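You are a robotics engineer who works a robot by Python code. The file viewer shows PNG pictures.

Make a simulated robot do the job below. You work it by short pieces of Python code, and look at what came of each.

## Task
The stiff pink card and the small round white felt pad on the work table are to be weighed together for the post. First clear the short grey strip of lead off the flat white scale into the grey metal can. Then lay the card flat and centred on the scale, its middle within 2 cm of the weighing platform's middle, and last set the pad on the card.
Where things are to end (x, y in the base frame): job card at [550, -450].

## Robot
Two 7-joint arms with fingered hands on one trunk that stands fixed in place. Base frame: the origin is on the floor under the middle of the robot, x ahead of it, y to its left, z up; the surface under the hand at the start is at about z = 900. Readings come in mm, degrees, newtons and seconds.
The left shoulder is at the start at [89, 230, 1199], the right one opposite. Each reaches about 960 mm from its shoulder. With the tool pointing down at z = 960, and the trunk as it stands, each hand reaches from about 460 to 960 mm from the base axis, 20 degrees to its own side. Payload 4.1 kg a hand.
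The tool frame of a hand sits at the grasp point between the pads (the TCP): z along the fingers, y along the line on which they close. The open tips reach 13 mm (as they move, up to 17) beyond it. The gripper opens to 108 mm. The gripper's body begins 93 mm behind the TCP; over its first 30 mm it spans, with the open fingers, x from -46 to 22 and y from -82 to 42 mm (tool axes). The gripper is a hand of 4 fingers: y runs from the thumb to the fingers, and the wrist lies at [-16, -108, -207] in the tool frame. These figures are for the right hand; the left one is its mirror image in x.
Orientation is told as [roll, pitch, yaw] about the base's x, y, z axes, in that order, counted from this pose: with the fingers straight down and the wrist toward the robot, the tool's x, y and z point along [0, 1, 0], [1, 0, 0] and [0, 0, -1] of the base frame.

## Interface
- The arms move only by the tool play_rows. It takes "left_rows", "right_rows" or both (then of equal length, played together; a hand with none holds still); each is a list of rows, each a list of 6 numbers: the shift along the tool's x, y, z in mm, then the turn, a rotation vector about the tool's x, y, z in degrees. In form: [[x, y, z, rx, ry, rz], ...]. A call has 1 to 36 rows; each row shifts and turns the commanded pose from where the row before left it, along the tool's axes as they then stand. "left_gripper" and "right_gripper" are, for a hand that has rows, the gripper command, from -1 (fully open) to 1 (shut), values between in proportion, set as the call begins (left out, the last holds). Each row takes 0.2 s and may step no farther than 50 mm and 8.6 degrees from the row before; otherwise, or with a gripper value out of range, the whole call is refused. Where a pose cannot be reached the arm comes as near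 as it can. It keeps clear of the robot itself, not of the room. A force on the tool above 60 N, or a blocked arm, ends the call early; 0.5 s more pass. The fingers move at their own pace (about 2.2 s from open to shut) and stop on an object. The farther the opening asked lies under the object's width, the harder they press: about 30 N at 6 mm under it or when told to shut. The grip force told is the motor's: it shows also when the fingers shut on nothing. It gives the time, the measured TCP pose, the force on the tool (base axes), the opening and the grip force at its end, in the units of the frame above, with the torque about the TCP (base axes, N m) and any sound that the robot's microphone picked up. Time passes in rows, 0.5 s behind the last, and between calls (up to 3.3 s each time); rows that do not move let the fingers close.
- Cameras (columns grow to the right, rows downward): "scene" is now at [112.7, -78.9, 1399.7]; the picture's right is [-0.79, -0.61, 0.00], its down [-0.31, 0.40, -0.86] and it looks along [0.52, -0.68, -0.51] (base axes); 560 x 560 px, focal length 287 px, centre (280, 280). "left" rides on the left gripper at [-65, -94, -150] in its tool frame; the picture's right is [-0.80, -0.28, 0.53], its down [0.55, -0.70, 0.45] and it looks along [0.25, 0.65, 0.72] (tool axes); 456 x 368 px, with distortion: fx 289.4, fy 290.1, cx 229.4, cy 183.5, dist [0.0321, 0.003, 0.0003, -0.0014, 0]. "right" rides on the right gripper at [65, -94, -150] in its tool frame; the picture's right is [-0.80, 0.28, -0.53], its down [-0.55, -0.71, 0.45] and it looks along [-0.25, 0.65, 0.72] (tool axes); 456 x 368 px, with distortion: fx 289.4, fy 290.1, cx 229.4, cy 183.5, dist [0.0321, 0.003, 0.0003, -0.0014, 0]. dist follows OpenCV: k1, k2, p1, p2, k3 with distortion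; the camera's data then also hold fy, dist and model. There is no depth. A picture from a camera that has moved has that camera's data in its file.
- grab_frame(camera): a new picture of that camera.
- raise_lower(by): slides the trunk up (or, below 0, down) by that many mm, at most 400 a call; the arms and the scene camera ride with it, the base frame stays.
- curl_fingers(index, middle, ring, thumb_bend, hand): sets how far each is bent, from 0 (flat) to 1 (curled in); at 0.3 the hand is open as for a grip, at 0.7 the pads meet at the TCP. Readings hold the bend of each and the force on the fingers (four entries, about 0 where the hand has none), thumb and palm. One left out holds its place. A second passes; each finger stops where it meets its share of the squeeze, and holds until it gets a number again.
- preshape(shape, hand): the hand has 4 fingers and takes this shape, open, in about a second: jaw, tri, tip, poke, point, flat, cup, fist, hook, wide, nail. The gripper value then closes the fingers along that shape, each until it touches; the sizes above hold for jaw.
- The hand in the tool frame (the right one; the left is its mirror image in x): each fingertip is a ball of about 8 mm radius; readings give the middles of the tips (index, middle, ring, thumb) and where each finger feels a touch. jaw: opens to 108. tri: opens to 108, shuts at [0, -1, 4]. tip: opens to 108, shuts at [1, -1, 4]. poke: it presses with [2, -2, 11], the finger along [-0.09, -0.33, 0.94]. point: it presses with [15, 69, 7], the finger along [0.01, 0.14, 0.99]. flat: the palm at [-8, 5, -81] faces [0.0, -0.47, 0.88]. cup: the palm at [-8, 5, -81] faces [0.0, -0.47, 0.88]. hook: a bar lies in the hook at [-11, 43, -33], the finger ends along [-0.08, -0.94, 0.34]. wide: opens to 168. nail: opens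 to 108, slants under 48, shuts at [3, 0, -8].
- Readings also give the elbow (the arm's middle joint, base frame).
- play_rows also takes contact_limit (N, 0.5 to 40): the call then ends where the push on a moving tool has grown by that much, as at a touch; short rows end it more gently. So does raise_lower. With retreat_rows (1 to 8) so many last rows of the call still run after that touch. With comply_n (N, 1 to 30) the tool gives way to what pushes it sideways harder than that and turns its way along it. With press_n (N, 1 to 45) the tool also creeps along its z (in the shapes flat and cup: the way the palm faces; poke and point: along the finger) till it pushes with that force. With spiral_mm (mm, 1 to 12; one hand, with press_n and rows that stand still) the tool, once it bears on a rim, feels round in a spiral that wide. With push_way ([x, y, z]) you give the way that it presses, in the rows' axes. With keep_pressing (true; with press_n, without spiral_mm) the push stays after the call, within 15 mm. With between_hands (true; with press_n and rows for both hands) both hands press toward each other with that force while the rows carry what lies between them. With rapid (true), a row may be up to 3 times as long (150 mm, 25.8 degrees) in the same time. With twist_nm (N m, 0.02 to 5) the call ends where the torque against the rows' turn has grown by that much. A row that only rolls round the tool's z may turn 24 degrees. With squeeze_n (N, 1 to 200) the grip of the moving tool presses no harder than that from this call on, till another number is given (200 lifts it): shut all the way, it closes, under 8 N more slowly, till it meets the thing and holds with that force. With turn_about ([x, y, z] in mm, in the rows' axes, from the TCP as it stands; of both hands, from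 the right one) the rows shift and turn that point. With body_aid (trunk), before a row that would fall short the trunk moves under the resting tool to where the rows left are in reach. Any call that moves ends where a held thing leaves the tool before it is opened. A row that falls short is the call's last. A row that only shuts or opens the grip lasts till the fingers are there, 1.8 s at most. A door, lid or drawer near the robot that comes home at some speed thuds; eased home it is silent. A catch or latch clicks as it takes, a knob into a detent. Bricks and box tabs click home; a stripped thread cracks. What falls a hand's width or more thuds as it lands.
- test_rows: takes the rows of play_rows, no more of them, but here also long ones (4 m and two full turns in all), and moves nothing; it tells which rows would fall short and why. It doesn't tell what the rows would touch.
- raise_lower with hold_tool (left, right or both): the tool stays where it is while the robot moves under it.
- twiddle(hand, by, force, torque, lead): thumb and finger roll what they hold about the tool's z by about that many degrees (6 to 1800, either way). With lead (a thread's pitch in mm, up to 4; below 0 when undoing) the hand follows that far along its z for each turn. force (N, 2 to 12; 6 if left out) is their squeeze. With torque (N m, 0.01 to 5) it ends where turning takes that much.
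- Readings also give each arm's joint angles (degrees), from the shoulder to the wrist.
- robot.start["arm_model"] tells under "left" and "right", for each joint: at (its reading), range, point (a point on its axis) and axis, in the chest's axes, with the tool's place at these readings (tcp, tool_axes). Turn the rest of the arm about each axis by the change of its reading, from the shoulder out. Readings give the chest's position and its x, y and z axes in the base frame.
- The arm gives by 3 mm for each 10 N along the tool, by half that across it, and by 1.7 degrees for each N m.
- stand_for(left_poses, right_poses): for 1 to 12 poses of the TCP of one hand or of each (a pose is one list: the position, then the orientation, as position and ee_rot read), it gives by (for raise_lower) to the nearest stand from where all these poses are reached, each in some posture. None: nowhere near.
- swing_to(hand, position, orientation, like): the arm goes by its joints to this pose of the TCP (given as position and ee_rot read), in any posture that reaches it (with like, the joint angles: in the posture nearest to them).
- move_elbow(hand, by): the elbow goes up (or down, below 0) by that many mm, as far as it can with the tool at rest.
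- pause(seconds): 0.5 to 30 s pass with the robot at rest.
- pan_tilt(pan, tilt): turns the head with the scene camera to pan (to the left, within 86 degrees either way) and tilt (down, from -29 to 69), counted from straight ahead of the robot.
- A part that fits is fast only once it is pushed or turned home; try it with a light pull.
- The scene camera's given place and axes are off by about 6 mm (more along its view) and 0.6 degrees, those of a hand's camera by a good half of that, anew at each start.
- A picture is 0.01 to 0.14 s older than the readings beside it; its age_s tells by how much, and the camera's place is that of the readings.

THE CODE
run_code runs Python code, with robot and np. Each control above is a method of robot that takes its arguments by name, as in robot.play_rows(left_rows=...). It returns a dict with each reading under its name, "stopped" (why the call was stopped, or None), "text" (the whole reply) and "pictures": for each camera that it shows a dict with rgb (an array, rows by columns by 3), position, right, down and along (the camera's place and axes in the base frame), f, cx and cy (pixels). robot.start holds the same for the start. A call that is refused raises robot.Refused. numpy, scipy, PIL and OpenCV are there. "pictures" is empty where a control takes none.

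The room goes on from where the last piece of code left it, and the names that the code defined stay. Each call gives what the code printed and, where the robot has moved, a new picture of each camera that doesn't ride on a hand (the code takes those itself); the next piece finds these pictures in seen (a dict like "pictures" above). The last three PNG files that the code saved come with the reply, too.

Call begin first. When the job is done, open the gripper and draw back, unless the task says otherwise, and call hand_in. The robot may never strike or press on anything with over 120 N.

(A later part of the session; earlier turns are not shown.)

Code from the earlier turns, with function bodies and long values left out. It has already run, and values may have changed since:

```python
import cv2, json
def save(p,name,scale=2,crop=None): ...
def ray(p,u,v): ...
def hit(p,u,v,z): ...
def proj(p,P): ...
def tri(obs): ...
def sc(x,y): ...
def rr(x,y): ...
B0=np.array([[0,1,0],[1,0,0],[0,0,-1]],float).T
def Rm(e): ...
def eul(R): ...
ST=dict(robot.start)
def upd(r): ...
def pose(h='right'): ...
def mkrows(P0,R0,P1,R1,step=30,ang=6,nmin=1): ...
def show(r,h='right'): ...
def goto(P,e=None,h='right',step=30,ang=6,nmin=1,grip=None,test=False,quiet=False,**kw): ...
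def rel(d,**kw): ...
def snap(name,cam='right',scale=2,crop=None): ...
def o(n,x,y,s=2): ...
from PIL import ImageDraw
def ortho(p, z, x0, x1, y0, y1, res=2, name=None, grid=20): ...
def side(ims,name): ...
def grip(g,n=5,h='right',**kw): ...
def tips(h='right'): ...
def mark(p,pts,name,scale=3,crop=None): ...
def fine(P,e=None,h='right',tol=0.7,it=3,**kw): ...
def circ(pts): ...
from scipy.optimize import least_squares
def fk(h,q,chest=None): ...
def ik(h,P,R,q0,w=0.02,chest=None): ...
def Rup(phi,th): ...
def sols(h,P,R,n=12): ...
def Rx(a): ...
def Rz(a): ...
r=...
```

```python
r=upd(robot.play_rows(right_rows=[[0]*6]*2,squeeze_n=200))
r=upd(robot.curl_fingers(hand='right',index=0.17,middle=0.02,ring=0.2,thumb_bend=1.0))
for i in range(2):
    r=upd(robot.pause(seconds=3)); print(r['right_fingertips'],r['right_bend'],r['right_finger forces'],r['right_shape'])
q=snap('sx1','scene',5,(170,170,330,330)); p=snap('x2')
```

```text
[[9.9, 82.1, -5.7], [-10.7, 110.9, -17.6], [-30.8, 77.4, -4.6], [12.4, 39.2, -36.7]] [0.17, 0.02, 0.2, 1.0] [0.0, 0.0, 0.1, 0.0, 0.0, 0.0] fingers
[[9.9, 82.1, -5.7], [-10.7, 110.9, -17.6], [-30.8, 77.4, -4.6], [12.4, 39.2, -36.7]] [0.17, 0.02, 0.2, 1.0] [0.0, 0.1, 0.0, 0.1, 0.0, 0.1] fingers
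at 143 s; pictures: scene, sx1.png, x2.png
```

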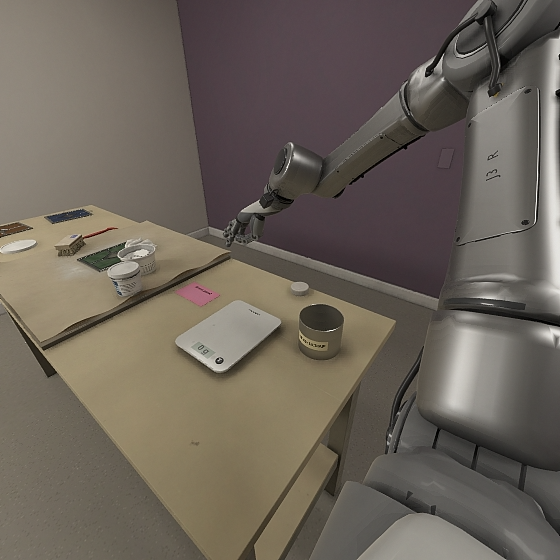

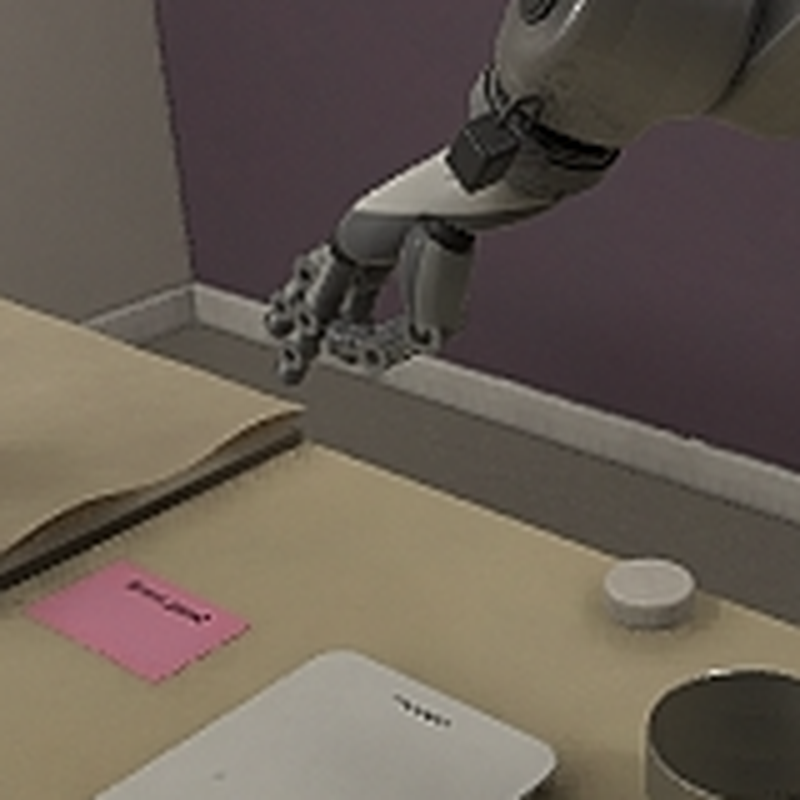

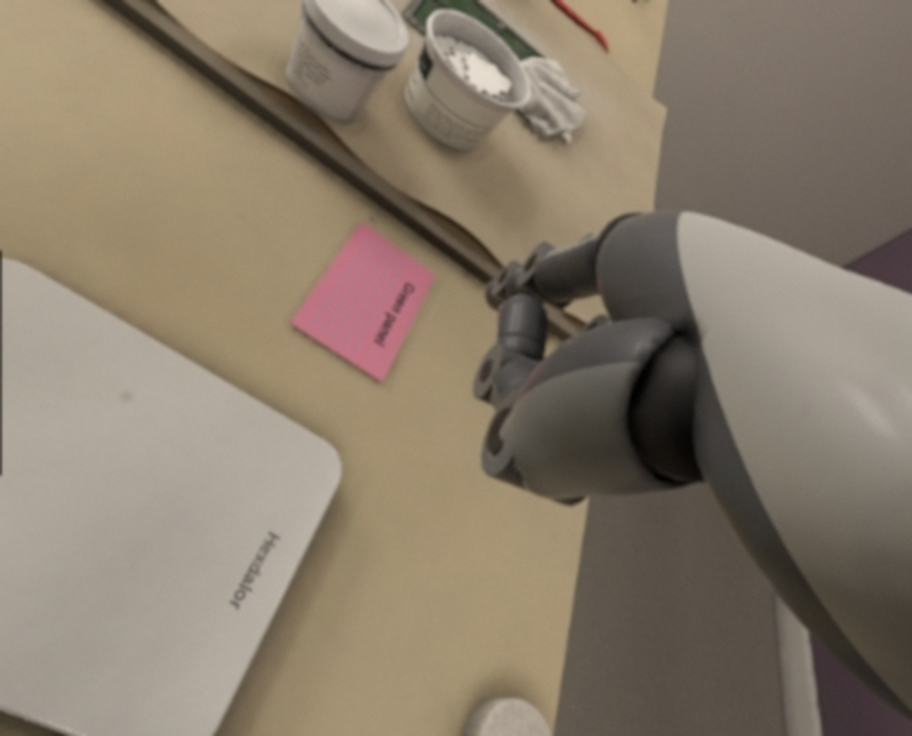

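```python
M=np.array([-10.5,79.8,-5.1])
def tcp_for(X,R,m=None): return np.array(X,float)-R@(M if m is None else m)
R1=Rm([0,0,30])
P,R=pose(); A=tcp_for([785,-507,990],R1); B=tcp_for([785,-507,925],R1); R2=Rm([0,0,-30]); C=tcp_for([740,-160,908],R2)
print(robot.test_rows(right_rows=mkrows(P,R,A,R1)+mkrows(A,R1,B,R1)+mkrows(B,R1,C,R2))['text'])
goto(A,R1); goto(B,R1,step=15); print(tips())
p=snap('x3'); ortho(p,901,660,880,-600,-400,3,'a.png',20)
```

```text
right hand would fall short: row 6, 7, 8, 9, 10, 15, 16, 17, 18, 19, 20, 21, 22, 23, 24, 25 (row 6: joint 1, 2 at its end (1 is at the shoulder); short by 10.0 mm and 2.0 degrees; another posture of the arm reaches the last pose; with body_aid the robot looks for a place from which the rows are in reach)
right fingertips at the last pose, as now bent (base frame): [[752.0, -141.0, 908.0], [766.0, -174.0, 920.0], [728.0, -175.0, 907.0], [716.0, -118.0, 939.0]]
t 145.1 stop: None | pos [681.6, -538.0, 1001.7] rot [0.0, -0.2, 24.8] F [-0.2, -0.4, 0.6] T [0.03, 0.02, -0.01] w 37.5 gf 0.1 ff [0.0, 0.0, 0.0, 0.1, 0.0, 0.1]
  > right hand out of reach, approached as far as the arm can: row 6 (row 6: joint 1, 2 at its end (1 is at the shoulder); short by 9.0 mm and 1.0 degrees)
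t 145.6 stop: None | pos [681.7, -536.9, 998.0] rot [0.0, -0.2, 24.7] F [-0.3, 0.2, -0.7] T [-0.01, -0.02, 0.0] w 37.5 gf 0.1 ff [0.1, 0.0, 0.1, 0.1, 0.0, 0.0]
  > right hand out of reach, approached as far as the arm can: row 1 (row 1: joint 1, 2 at its end (1 is at the shoulder); short by 12.0 mm and 1.0 degrees)
[[ 752.13 -493.61 1003.99]
 [ 788.26 -500.22 1016.59]
 [ 764.87 -532.55 1002.87]
 [ 712.02 -509.31 1034.84]]
at 146 s; pictures: scene, x3.png, a.png
```

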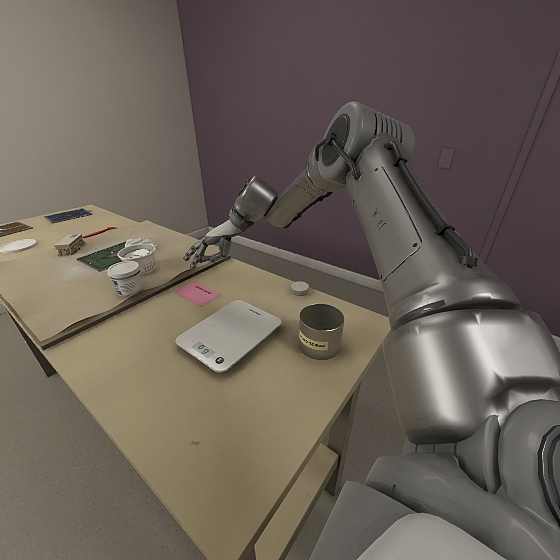

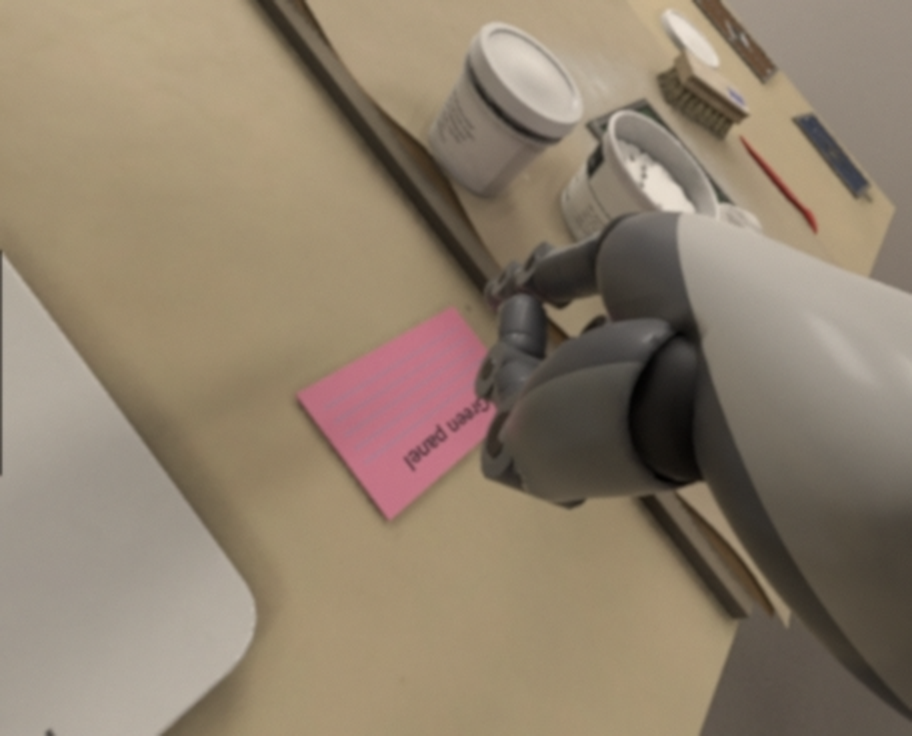

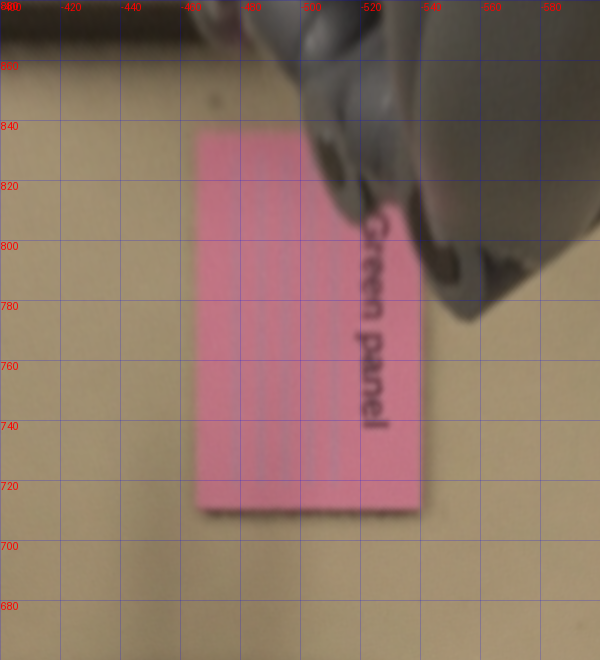

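```python
print(ST['right_joint angles'],ST['right_elbow'])
for y0,y1 in ((30,-30),(10,-50)):
  print('yaw',y0,y1)
  for q,e,m in sols('right',tcp_for([785,-507,1050],Rm([0,0,y0])),Rm([0,0,y0]),16):
    out=[]
    qs=q.copy()
    for a in np.linspace(0,1,6):
        R=Rm([0,0,y0+(y1-y0)*a]); q,e,m=ik('right',tcp_for([785-45*a*a,-507+347*a,908],R),R,q); out.append((round(e),round(m)))
        if a==0:qa=q.copy()
    print(qs.round(0),qa.round(0),q.round(0),out,fk('right',qa)[2][3].round(0),fk('right',q)[2][3].round(0))
```

```text
[-65.9, 145.9, 14.3, 67.8, 23.4, 38.5, 96.9] [284.4, -495.5, 1334.6]
yaw 30 -30
[ 60.  72. -40.  47. -76.  74. 134.] [ 58.  73. -72.  49. -48.  51. 122.] [ 86.  44. -95. 109.  53. -85. 121.] [(0, 47), (0, 22), (7, 0), (45, 0), (0, 31), (0, 30)] [ 298. -555. 1154.] [ 448. -376. 1204.]
[ 60.  76. -42.  72. 100. -69. -22.] [ 44.  68. -33.  72.  91. -62. -26.] [ 86.  44. -95. 109.  53. -85. 121.] [(0, 53), (0, 51), (0, 39), (0, 33), (0, 31), (0, 30)] [ 285. -556. 1101.] [ 448. -376. 1204.]
[ 76.  79. -82.  50. -47.  61. 128.] [ 61.  74. -79.  50. -43.  49. 120.] [ 86.  44. -95. 109.  53. -85. 121.] [(0, 48), (0, 22), (7, 0), (45, 0), (0, 31), (0, 30)] [ 300. -555. 1165.] [ 448. -376. 1204.]
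[ 97.  28. 106.  48. -60. -93. -84.] [ 81.  23. 100.  50. -43. -90. -87.] [120. -23. 147.  81. -96. -43.  -6.] [(0, 25), (0, 29), (0, 16), (0, 7), (0, 0), (50, 0)] [ 466. -315. 1145.] [ 366.   35. 1252.]
yaw 10 -50
[ 99.  16. 104.  66. -61. -86. -73.] [ 83.  11.  99.  68. -44. -83. -75.] [ 114.  -23.  147.   60. -133.  -56.   51.] [(0, 32), (0, 19), (0, 9), (0, 2), (22, 0), (53, 0)] [ 473. -238. 1133.] [ 380.   25. 1220.]
[-61. 146.  18.  67.   4.  32. 128.] [-66. 147.  23.  92.  94.   1.  37.] [-66. 147.  51. 124.  50. -40. 146.] [(36, 0), (35, 0), (54, 0), (89, 0), (134, 0), (182, 0)] [ 296. -483. 1339.] [ 301. -472. 1348.]
[103.  16. 119.  89. 115.  82.  82.] [ 88.  12. 121.  86. 130.  80.  79.] [121. -23. 147.  96.  89.  43. 172.] [(0, 26), (0, 19), (0, 7), (0, 0), (23, 0), (63, 0)] [ 476. -230. 1156.] [ 365.   36. 1256.]
[ 61.  82. -52.  89.  86. -59.  13.] [ 45.  75. -47.  89.  75. -49.  15.] [  94.   34. -102.   98.   68.  -87.  136.] [(0, 55), (0, 43), (0, 37), (0, 35), (0, 30), (0, 28)] [ 259. -575. 1131.] [ 467. -303. 1236.]
[ 53.  78. -37.  89.  81. -66.  12.] [ 45.  75. -47.  89.  75. -49.  15.] [  94.   34. -102.   98.   68.  -87.  136.] [(0, 55), (0, 43), (0, 37), (0, 35), (0, 30), (0, 28)] [ 259. -575. 1131.] [ 467. -303. 1236.]
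at 146 s; pictures: none, as the robot has not moved
```

```python
t=goto([620,-540,1110],[0,0,15],test=True)
if 'every row' in t['text']:
    goto([620,-540,1110],[0,0,15])
    A=tcp_for([760,-507,1110],Rm([0,0,30]))
    r=upd(robot.swing_to(hand='right',position=[float(x) for x in A],orientation=[0,0,30],like=[60,76,-42,72,100,-69,-22])); show(r); print(r['right_joint angles'],r['right_elbow'])
    P,R=pose(); B=tcp_for([785,-507,915],R1); C=tcp_for([740,-160,908],R2)
    print(robot.test_rows(right_rows=mkrows(P,R,B,R1)+mkrows(B,R1,C,R2))['text'])
```

```text
every row is in reach
right fingertips at the last pose, as now bent (base frame): [[697.0, -509.0, 1117.0], [732.0, -522.0, 1129.0], [704.0, -549.0, 1116.0], [655.0, -518.0, 1148.0]]
t 147.1 stop: None | pos [621.2, -540.5, 1111.2] rot [-0.3, -0.2, 14.9] F [-0.4, 0.1, 0.0] T [0.0, -0.04, 0.05] w 37.5 gf 0.1 ff [0.1, 0.0, 0.1, 0.0, 0.1, 0.0]
t 150.9 stop: None | pos [685.4, -538.2, 1105.1] rot [0.0, 0.1, 30.3] F [-0.6, 0.5, 0.5] T [0.02, -0.01, -0.01] w 37.5 gf 0.2 ff [0.0, 0.0, 0.0, 0.0, 0.0, 0.1]
[61.7, 80.2, -37.4, 77.3, 100.4, -75.1, -18.4] [269.4, -576.2, 1214.1]
every row is in reach
right fingertips at the last pose, as now bent (base frame): [[755.0, -142.0, 908.0], [770.0, -177.0, 920.0], [731.0, -176.0, 907.0], [719.0, -119.0, 939.0]]
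at 151 s; pictures: scene
```

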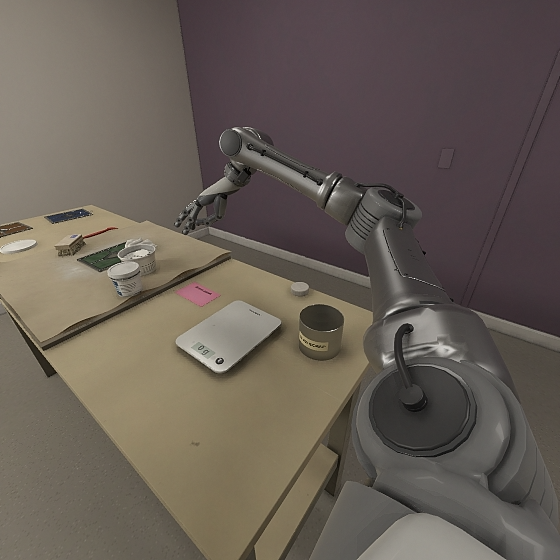

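```python
r=goto(tcp_for([785,-505,990],R1),R1); print(r['right_elbow'])
if r['right_elbow'][2]>1130:
    r=goto(tcp_for([785,-505,925],R1),R1,step=15); print(r['right_elbow'],r['right_joint angles']); print(tips())
p=snap('x3'); ortho(p,901,660,880,-600,-400,3,'a.png',20)
```

```text
t 152.4 stop: None | pos [710.8, -536.1, 985.9] rot [0.2, 0.1, 29.8] F [-0.2, -0.8, 0.6] T [0.0, 0.03, 0.01] w 37.5 gf 0.1 ff [0.0, 0.1, 0.0, 0.0, 0.1, 0.0]
[282.8, -565.9, 1164.5]
t 154.0 stop: None | pos [709.6, -536.2, 919.1] rot [-0.1, -0.2, 29.6] F [-0.2, 0.5, -0.2] T [0.02, 0.0, 0.01] w 37.5 gf 0.0 ff [0.0, 0.1, 0.1, 0.0, 0.0, 0.0]
[277.9, -569.6, 1131.9] [48.4, 72.6, -41.0, 75.4, 95.8, -58.2, -23.1]
[[ 776.07 -487.04  925.07]
 [ 812.62 -490.52  937.71]
 [ 792.09 -524.75  924.02]
 [ 737.42 -506.06  955.91]]
at 154 s; pictures: scene, x3.png, a.png
```

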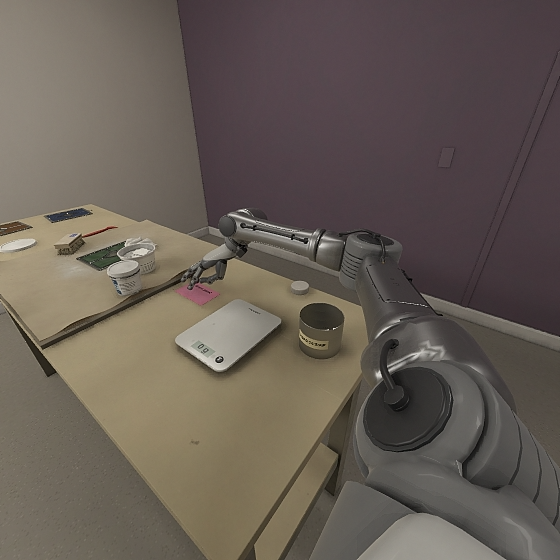

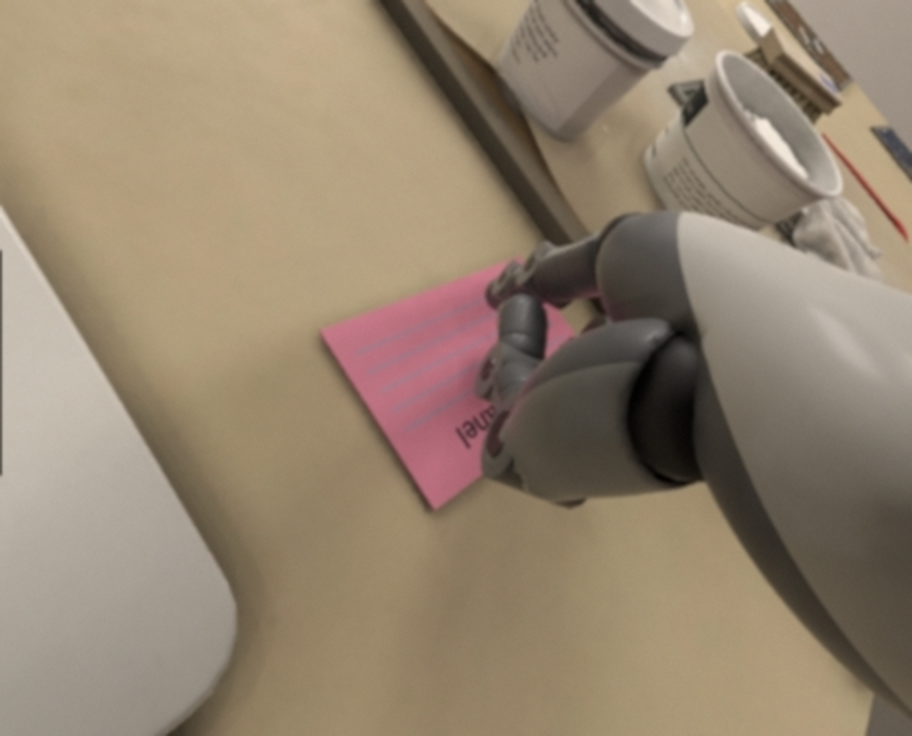

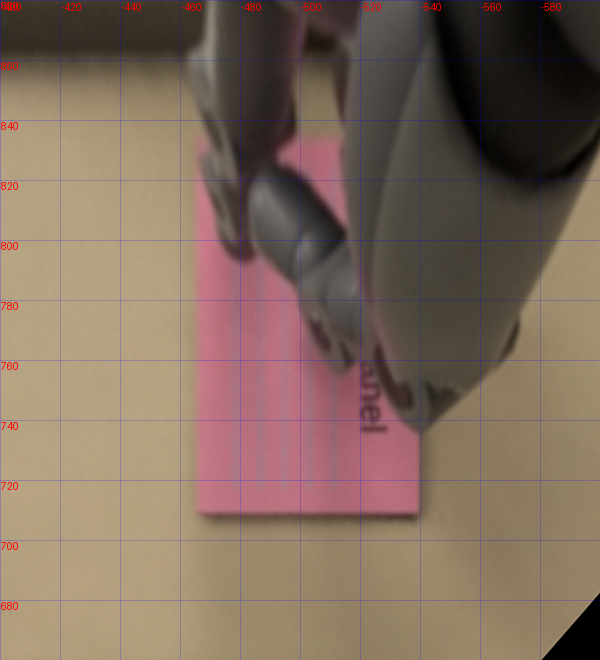

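```python
r=goto(tcp_for([785,-504,906],R1),R1,step=3,contact_limit=1.5)
r=upd(robot.play_rows(right_rows=[[0]*6]*8,press_n=3,push_way=[0,0,1])); show(r); print(r['right_mean force'],r['right_fingertips']); print(tips())
```

```text
t 156.1 stop: stopped in row 7 (right hand): the force on the tool changed by as much as was asked; the commanded pose now lies on the row's line, as far along as the tool got | pos [710.9, -534.2, 903.4] rot [-0.1, -0.1, 30.1] F [0.0, -0.5, 0.3] T [0.01, -0.04, -0.03] w 37.2 gf 0.0 ff [0.0, 0.0, 0.5, 0.1, 0.0, 0.0]
  > right_touch: [-, -, [-29.9, 77.8, 1.5], -]
t 158.2 stop: None | pos [710.9, -534.3, 901.2] rot [-0.2, -0.5, 30.2] F [0.4, -0.8, 2.7] T [0.07, -0.2, 0.0] w 37.7 gf 0.6 ff [1.2, 0.0, 1.4, 0.0, 0.0, 0.0]
  > right_touch: [[10.7, 82.0, 0.1], -, [-29.8, 78.6, -0.2], -]
[-0.14, -0.21, 2.53] [[11.5, 81.8, -7.0], [-11.2, 112.2, -18.2], [-29.7, 77.3, -5.7], [12.4, 39.2, -36.7]]
[[ 775.75 -483.22  908.87]
 [ 813.33 -487.57  920.42]
 [ 792.59 -521.1   907.68]
 [ 738.2  -503.92  938.2 ]]
at 158 s; pictures: scene
```

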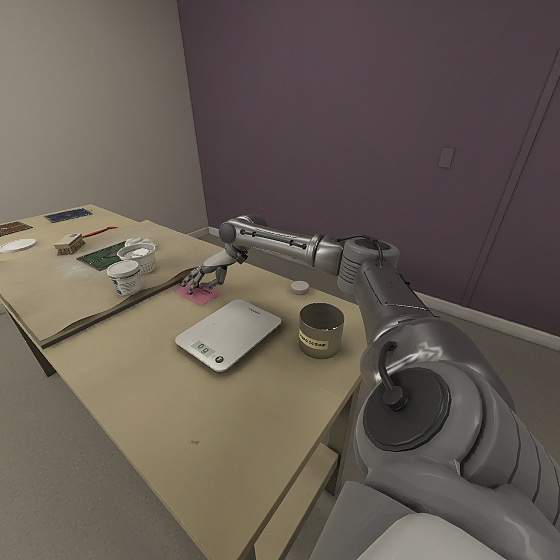

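```python
def slide(X1,yaw1,step=8,press=3,m=None):
    m=M if m is None else m
    P,R=pose(); X0=P+R@m; e0=eul(R); X1=np.array([X1[0],X1[1],X0[2]])
    n=int(max(2,np.ceil(np.linalg.norm(X1-X0)/step),np.ceil(abs(yaw1-e0[2])/2)))
    rows=[];Pp,Rp=P,R
    for a in np.linspace(0,1,n+1)[1:]:
        Rn=Rz((yaw1-e0[2])*a)@R; Pn=X0+(X1-X0)*a-Rn@m
        rows+=mkrows(Pp,Rp,Pn,Rn,50,8.5); Pp,Rp=Pn,Rn
    r=upd(robot.play_rows(right_rows=rows,press_n=press,push_way=[0,0,1])); show(r); P,R=pose(); print('contact mid',P+R@m,'elbow',r['right_elbow']); return r
slide([782,-422],16)
p=snap('x4'); ortho(p,901,660,880,-530,-320,3,'a.png',20)
```

```text
t 160.9 stop: None | pos [702.5, -433.9, 901.5] rot [-0.3, -0.2, 15.9] F [-0.2, -0.4, 3.7] T [-0.02, -0.26, -0.09] w 38.2 gf 1.8 ff [0.0, 0.1, 3.5, 0.0, 0.1, 0.1]
  > right_touch: [-, -, [-29.7, 79.6, 1.3], -]
contact mid [ 782.1  -422.12  906.93] elbow [271.5, -567.7, 1112.3]
at 161 s; pictures: scene, x4.png, a.png
```

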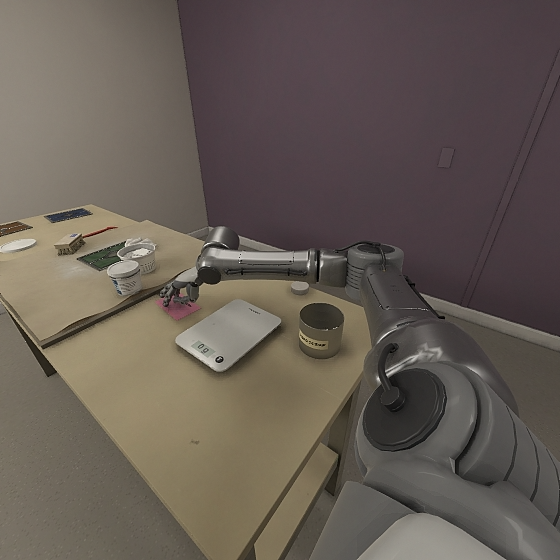

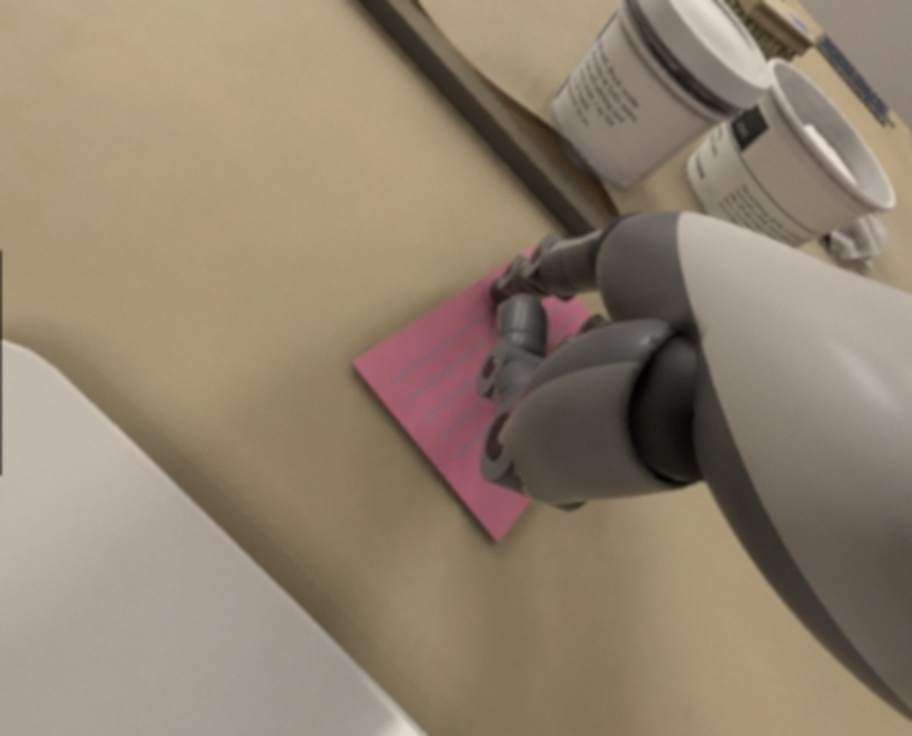

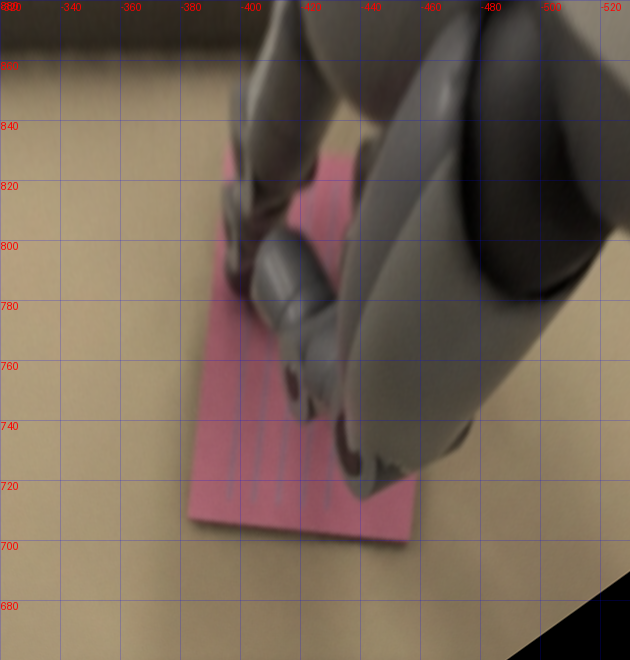

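```python
print(ST['right_fingertips'],ST['right_bend'])
# index side (+x of tool) down = turn about tool y by a negative angle
r=upd(robot.play_rows(right_rows=[[0,0,0,0,-1.2,0]]*3+[[0]*6]*3,press_n=4,push_way=[0,0,1],turn_about=[float(x) for x in M])); show(r); print(r['right_fingertips']); print(tips())
```

```text
[[10.0, 84.3, -7.3], [-11.2, 112.2, -18.2], [-27.7, 78.2, -5.0], [12.4, 39.2, -36.7]] [0.16, 0.02, 0.2, 0.98]
t 162.6 stop: None | pos [703.6, -434.4, 901.0] rot [-3.7, -0.5, 16.2] F [0.1, -0.9, 3.7] T [0.02, -0.27, 0.0] w 38.8 gf 1.8 ff [1.2, 0.0, 2.3, 0.1, 0.0, 0.0]
  > right_touch: [[10.7, 84.1, -2.2], -, [-28.7, 77.3, 0.3], -]
[[11.1, 84.0, -8.1], [-11.2, 112.2, -18.2], [-30.3, 77.9, -5.2], [12.4, 39.2, -36.7]]
[[ 780.96 -399.84  909.1 ]
 [ 813.97 -412.75  920.86]
 [ 786.69 -441.4   908.82]
 [ 736.83 -409.39  937.16]]
at 163 s; pictures: scene
```

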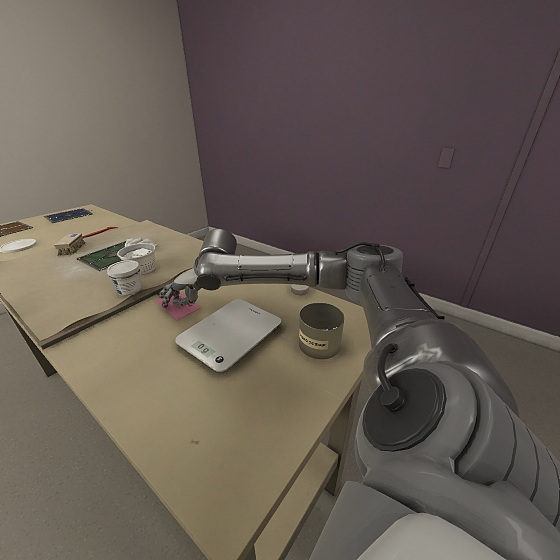

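```python
def cardfit(p,guess,z=901.3,name=None,size=(125,75),R=110):
    x0,y0=guess[:2];res=2
    im=np.array(ortho(p,z,x0-R,x0+R,y0-R,y0+R,res,None,0)).astype(float)
    im=cv2.GaussianBlur(im,(0,0),1)
    r_,g_,b_=im[...,0],im[...,1],im[...,2]
    s=(r_-g_)/(r_+g_+1)
    pink=((s>0.14)&(b_>0.9*g_)&(r_>80)).astype(np.uint8)
    n,lab,st,_=cv2.connectedComponentsWithStats(pink); pink=np.isin(lab,[i for i in range(1,n) if st[i,4]>300]).astype(np.uint8)
    cs,_=cv2.findContours(pink,cv2.RETR_EXTERNAL,cv2.CHAIN_APPROX_NONE); c=np.vstack(cs)[:,0,:]
    pts=np.c_[x0+R-c[:,1]/res,y0+R-c[:,0]/res]
    def f(v):
        a=np.radians(v[2]);d=pts-v[:2];u=d@[np.cos(a),np.sin(a)];w=d@[-np.sin(a),np.cos(a)]
        e=np.maximum(np.abs(u)-size[0]/2+.4,np.abs(w)-size[1]/2+.4)
        return np.where(e>0,e,-1.5*np.tanh(-e/1.5))
    best=min((least_squares(f,[x0+dx,y0+dy,guess[2]+da]) for dx in(-10,0,10) for dy in(-10,0,10) for da in(-15,0,15)),key=lambda s:s.cost)
    v=best.x
    if name:
        o_=ortho(p,z,x0-R,x0+R,y0-R,y0+R,3,None,20);d=ImageDraw.Draw(o_)
        cc=corners(v,size);d.line([((y0+R-q[1])*3,(x0+R-q[0])*3) for q in list(cc)+[cc[0]]],fill=(0,255,0));o_.save(name)
    print('card',v.round(1),'inliers',round(float((np.abs(best.fun)<1).mean()),2)); return v
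def corners(v,size=(125,75)):
    a=np.radians(v[2]);u=np.array([np.cos(a),np.sin(a)]);w=np.array([-u[1],u[0]])
    return np.array([v[:2]+i*size[0]/2*u+j*size[1]/2*w for i,j in((1,1),(1,-1),(-1,-1),(-1,1))])
rel([0,0,12],step=6)
Ra=Rz(35)@Rx(-3)@B0
goto(tcp_for([790,-450,960],Ra),Ra,step=15)
p=snap('x5'); card=cardfit(p,[770,-425,-6],name='a.png')
```

```text
t 163.5 stop: None | pos [703.1, -433.8, 911.0] rot [-3.9, -0.1, 16.0] F [-0.1, 0.6, -0.1] T [-0.01, 0.03, -0.02] w 36.3 gf 0.1 ff [0.1, 0.0, 0.0, 0.1, 0.1, 0.0]
t 164.9 stop: None | pos [720.2, -487.3, 955.5] rot [-3.0, 0.0, 35.2] F [1.0, -0.4, 0.7] T [-0.01, -0.02, 0.02] w 37.4 gf 0.1 ff [0.0, 0.0, 0.0, 0.0, 0.0, 0.0]
card [ 761.  -430.8   -5.3] inliers 0.86
at 165 s; pictures: scene, x5.png, a.png
```

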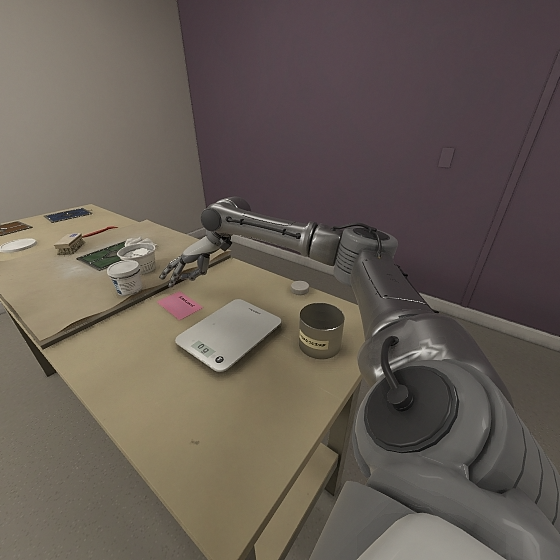

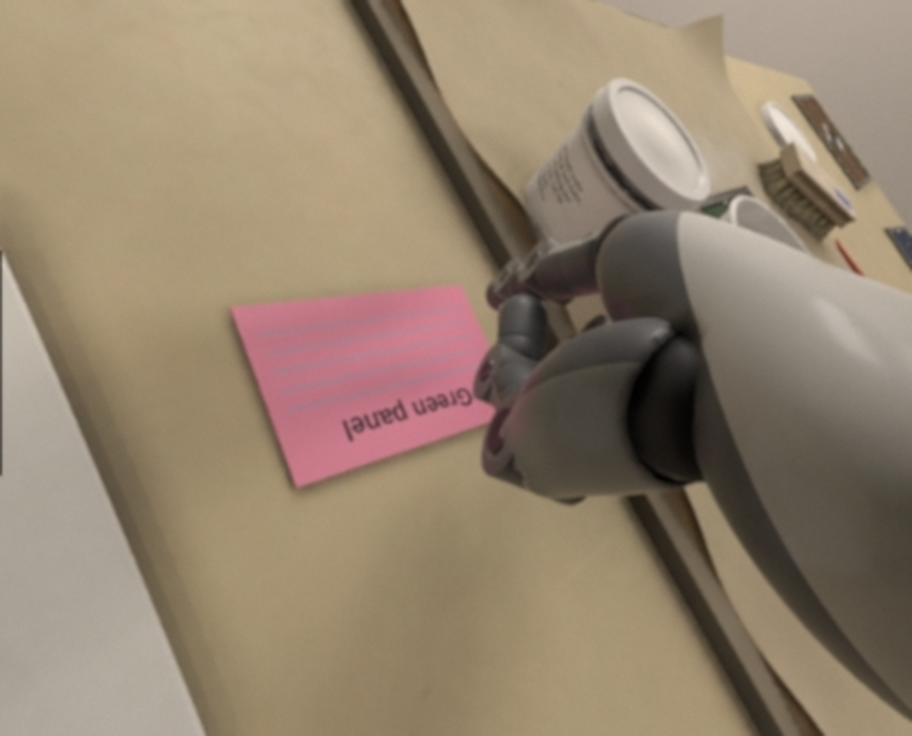

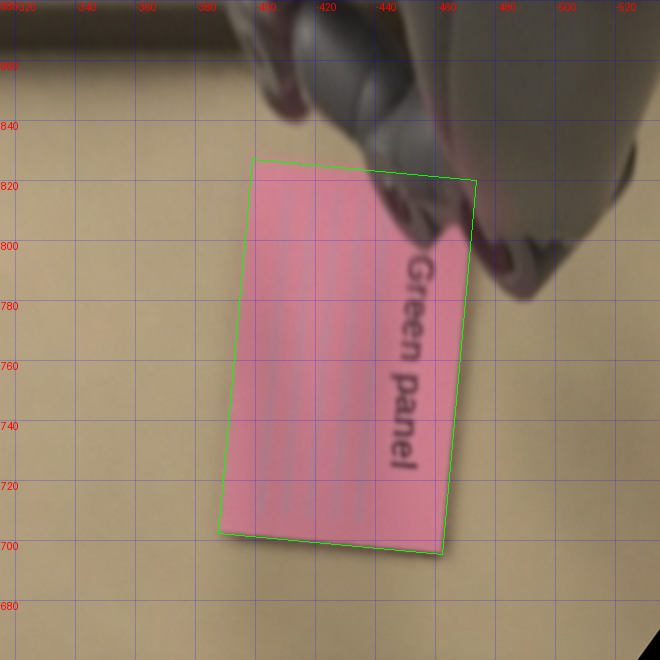

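```python
def seat(X,yaw,roll=-2.5,zs=901.3,press=4):
    Ra=Rz(yaw)@Rx(roll)@B0
    goto(tcp_for([X[0],X[1],zs+18],Ra),Ra,step=15,quiet=True)
    goto(tcp_for([X[0],X[1],zs+4],Ra),Ra,step=3,contact_limit=1.5,quiet=True)
    r=upd(robot.play_rows(right_rows=[[0]*6]*6,press_n=press,push_way=[0,0,1])); show(r); print(r['right_fingertips']); print(tips()[[0,2]]); return r
r=seat([770,-435],35)
ff=r['right_finger forces']
if min(ff[0],ff[2])>0.8:
    slide([772,-345],13,press=4,step=7)
    p=snap('x6'); card=cardfit(p,[763,-341,-25],name='a.png'); print(ST['right_fingertips'],tips()[[0,2]])
```

```text
t 169.4 stop: None | pos [698.4, -470.7, 901.9] rot [-2.5, -0.8, 35.2] F [-0.2, 1.7, 4.5] T [0.22, -0.28, 0.1] w 36.9 gf 2.2 ff [4.2, 0.0, 0.5, 0.0, 0.1, 0.0]
  > right_touch: [[9.0, 79.3, 0.7], -, [-30.0, 76.9, 2.1], -]
[[9.4, 79.4, -4.8], [-11.2, 112.2, -18.2], [-28.9, 77.2, -5.0], [12.5, 39.5, -36.4]]
[[ 757.69 -417.13  907.39]
 [ 777.92 -449.67  909.23]]
at 169 s; pictures: scene
```

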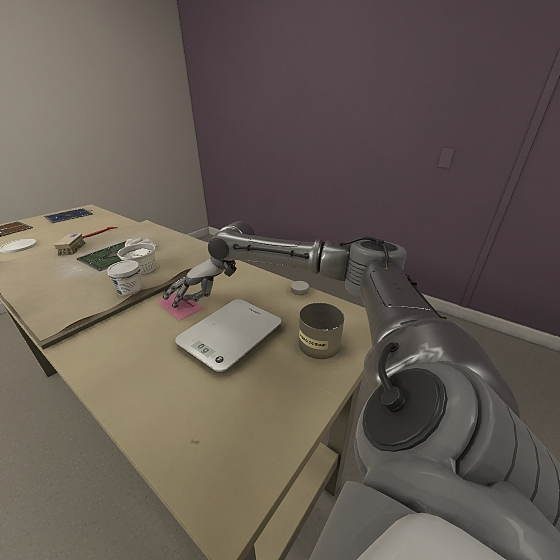

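```python
slide([772,-345],13,press=4,step=7)
p=snap('x6'); card=cardfit(p,[763,-341,-25],name='a.png'); print(ST['right_fingertips'],tips()[[0,2]])
```

```text
t 172.5 stop: None | pos [693.8, -355.4, 901.8] rot [-2.8, -0.7, 12.6] F [0.9, -1.8, 6.3] T [-0.03, -0.5, -0.22] w 38.1 gf 3.1 ff [0.6, 0.0, 5.6, 0.0, 0.1, 0.0]
  > right_touch: [[8.4, 83.2, -1.1], -, [-29.0, 78.5, 1.0], -]
contact mid [ 773.84 -348.    908.38] elbow [285.7, -553.2, 1083.6]
card [ 760.  -352.4  -16.9] inliers 0.43
[[9.4, 83.3, -8.0], [-11.2, 112.2, -18.2], [-29.3, 77.4, -4.5], [12.5, 39.5, -36.4]] [[ 772.86 -327.71  910.35]
 [ 775.6  -366.88  908.67]]
at 173 s; pictures: scene, x6.png, a.png
```

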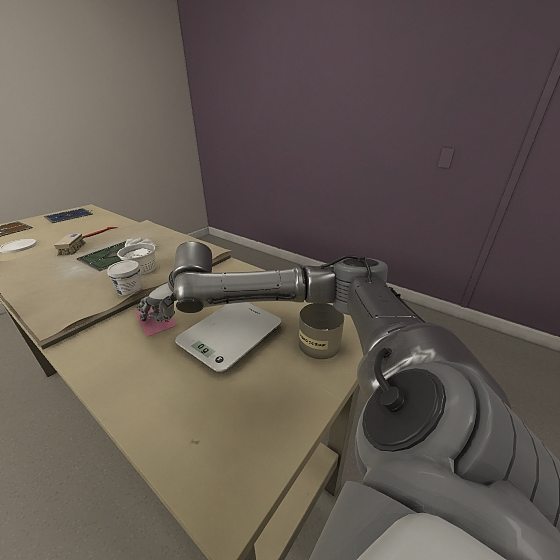

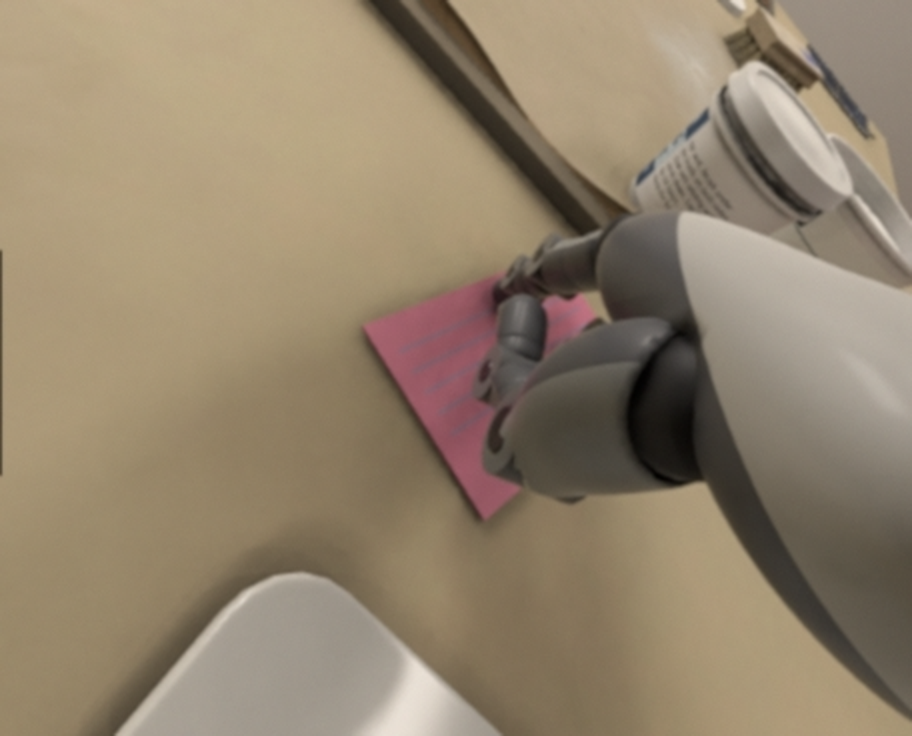

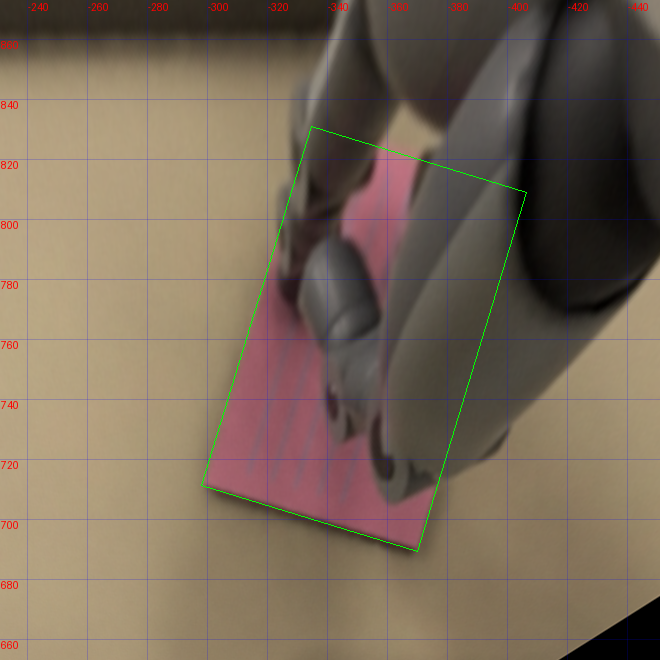

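```python
rel([0,0,25],step=8)
r=upd(robot.move_elbow(hand='right',by=100)); print(r['right_elbow'],r['right_joint angles'])
Ra=Rz(25)@Rx(-4.5)@B0
goto(tcp_for([785,-375,955],Ra),Ra,step=15)
p=snap('x7'); card=cardfit(p,[760,-352,-17],name='a.png')
r=seat([card[0]+5,card[1]-8],25,roll=-4.5)
slide([768,-275],-3,press=4,step=6)
p=snap('x8'); card=cardfit(p,[762,-270,-35],name='b.png'); print(ST['right_fingertips'],tips()[[0,2]])
```

```text
t 173.7 stop: None | pos [694.6, -354.1, 922.8] rot [-2.6, -0.1, 12.4] F [-0.3, 0.0, 0.1] T [-0.02, 0.0, -0.01] w 37.6 gf 0.0 ff [0.1, 0.0, 0.1, 0.0, 0.0, 0.0]
[295.2, -561.5, 1199.6] [68.5, 77.1, -79.3, 108.7, 58.5, -46.0, 49.0]
t 176.2 stop: None | pos [709.2, -399.4, 950.7] rot [-4.4, -0.2, 25.1] F [-0.5, -0.7, 0.7] T [0.01, -0.01, 0.02] w 37.7 gf 0.1 ff [0.0, 0.0, 0.0, 0.0, 0.0, 0.0]
card [ 757.7 -351.8  -16.9] inliers 0.81
t 180.7 stop: None | pos [686.6, -382.8, 902.1] rot [-4.9, -0.5, 25.4] F [1.6, 0.2, 5.5] T [0.27, -0.34, -0.06] w 36.6 gf 2.5 ff [5.4, 0.0, 0.0, 0.1, 0.1, 0.0]
  > right_touch: [[11.6, 80.4, 0.5], -, -, -]
[[10.8, 81.3, -6.0], [-11.2, 112.2, -18.2], [-30.3, 77.9, -4.2], [13.1, 38.2, -36.9]]
[[ 755.16 -337.76  907.86]
 [ 769.71 -376.36  909.55]]
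t 184.2 stop: None | pos [690.3, -263.9, 898.5] rot [-5.4, -1.1, -3.6] F [0.1, -2.4, 8.4] T [-0.29, -0.67, -0.15] w 42.4 gf 3.9 ff [0.1, 0.0, 7.9, 0.0, 0.1, 0.0]
  > right_touch: [-, -, [-26.1, 79.7, 0.4], -]
contact mid [ 769.19 -278.86  906.1 ] elbow [353.8, -513.5, 1146.2]
card [ 759.  -309.2  -19.7] inliers 0.35
[[-3.1, 88.5, -13.1], [-11.2, 112.2, -18.2], [-28.4, 77.0, -3.4], [13.1, 38.2, -36.9]] [[ 778.24 -271.29  913.53]
 [ 765.26 -296.63  906.03]]
at 184 s; pictures: scene, a.png, x8.png, b.png
```

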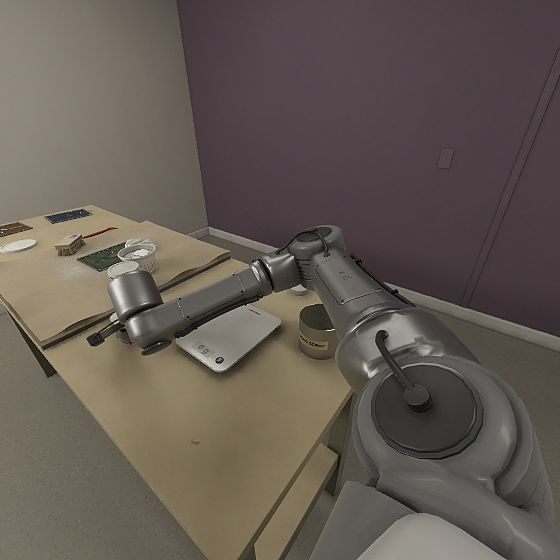

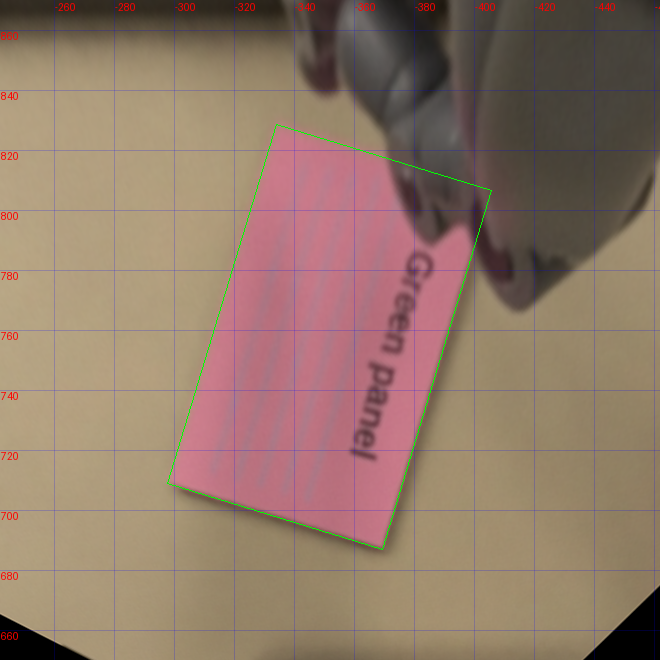

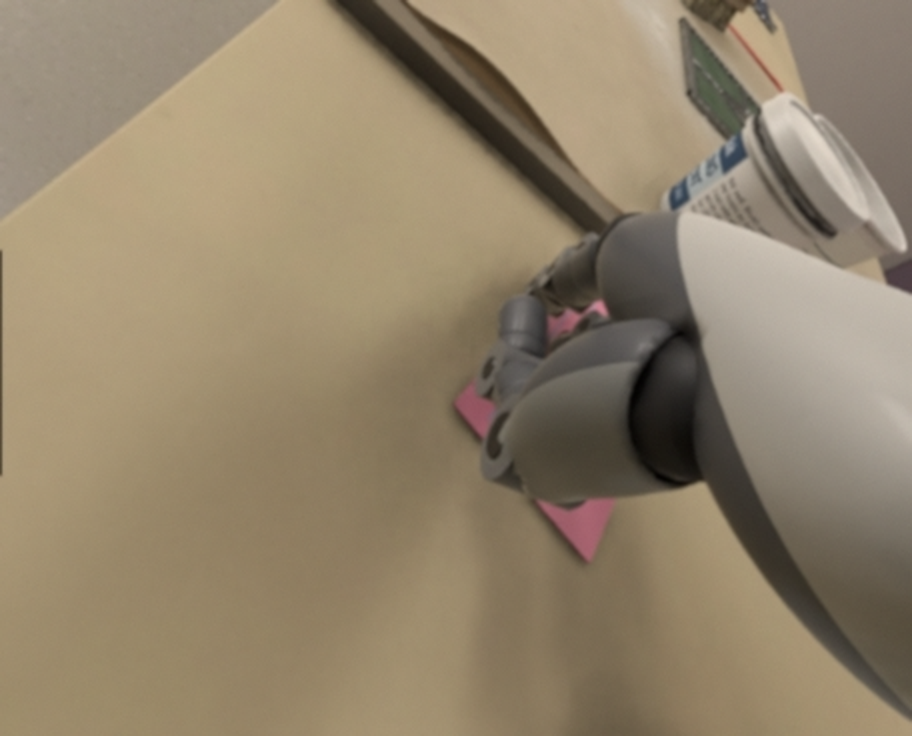

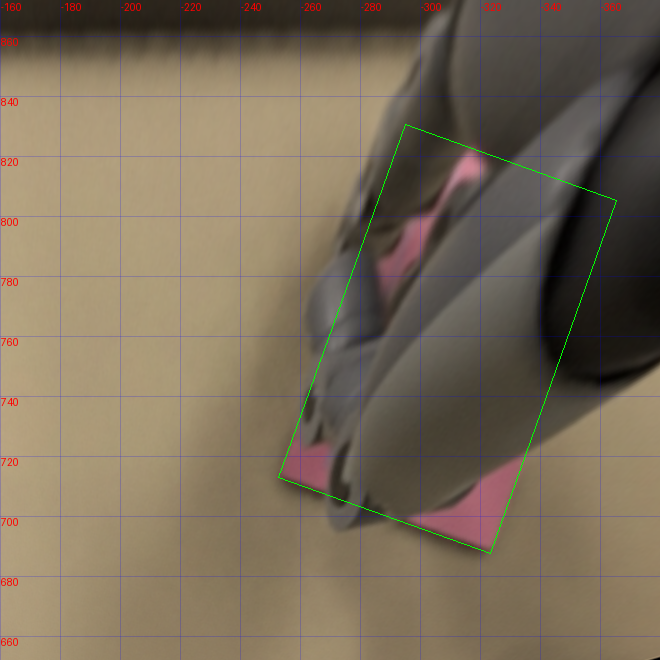

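```python
rel([0,0,25],step=8)
Ra=Rz(15)@Rx(-2)@B0
goto(tcp_for([790,-335,960],Ra),Ra,step=15)
r=upd(robot.pause(seconds=1)); print(r['right_fingertips'],r['right_bend'],r['right_elbow'])
p=snap('x9'); card=cardfit(p,[759,-309,-20],name='a.png')
```

```text
t 185.8 stop: None | pos [687.7, -262.8, 918.3] rot [-5.5, 0.2, -3.2] F [-0.5, 0.3, 0.5] T [-0.02, -0.02, -0.03] w 42.4 gf 0.0 ff [0.0, 0.0, 0.1, 0.0, 0.0, 0.0]
t 187.5 stop: None | pos [711.0, -345.1, 952.1] rot [-1.6, 0.0, 14.9] F [0.4, -0.5, 0.2] T [0.02, -0.01, 0.0] w 42.4 gf 0.1 ff [0.0, 0.0, 0.1, 0.0, 0.0, 0.0]
[[-3.1, 88.5, -13.1], [-11.2, 112.2, -18.2], [-30.2, 77.9, -4.8], [13.1, 38.2, -36.9]] [0.11, 0.02, 0.2, 1.0] [310.6, -550.2, 1194.2]
card [ 757.4 -316.3  -20.2] inliers 0.77
at 189 s; pictures: scene, x9.png, a.png
```

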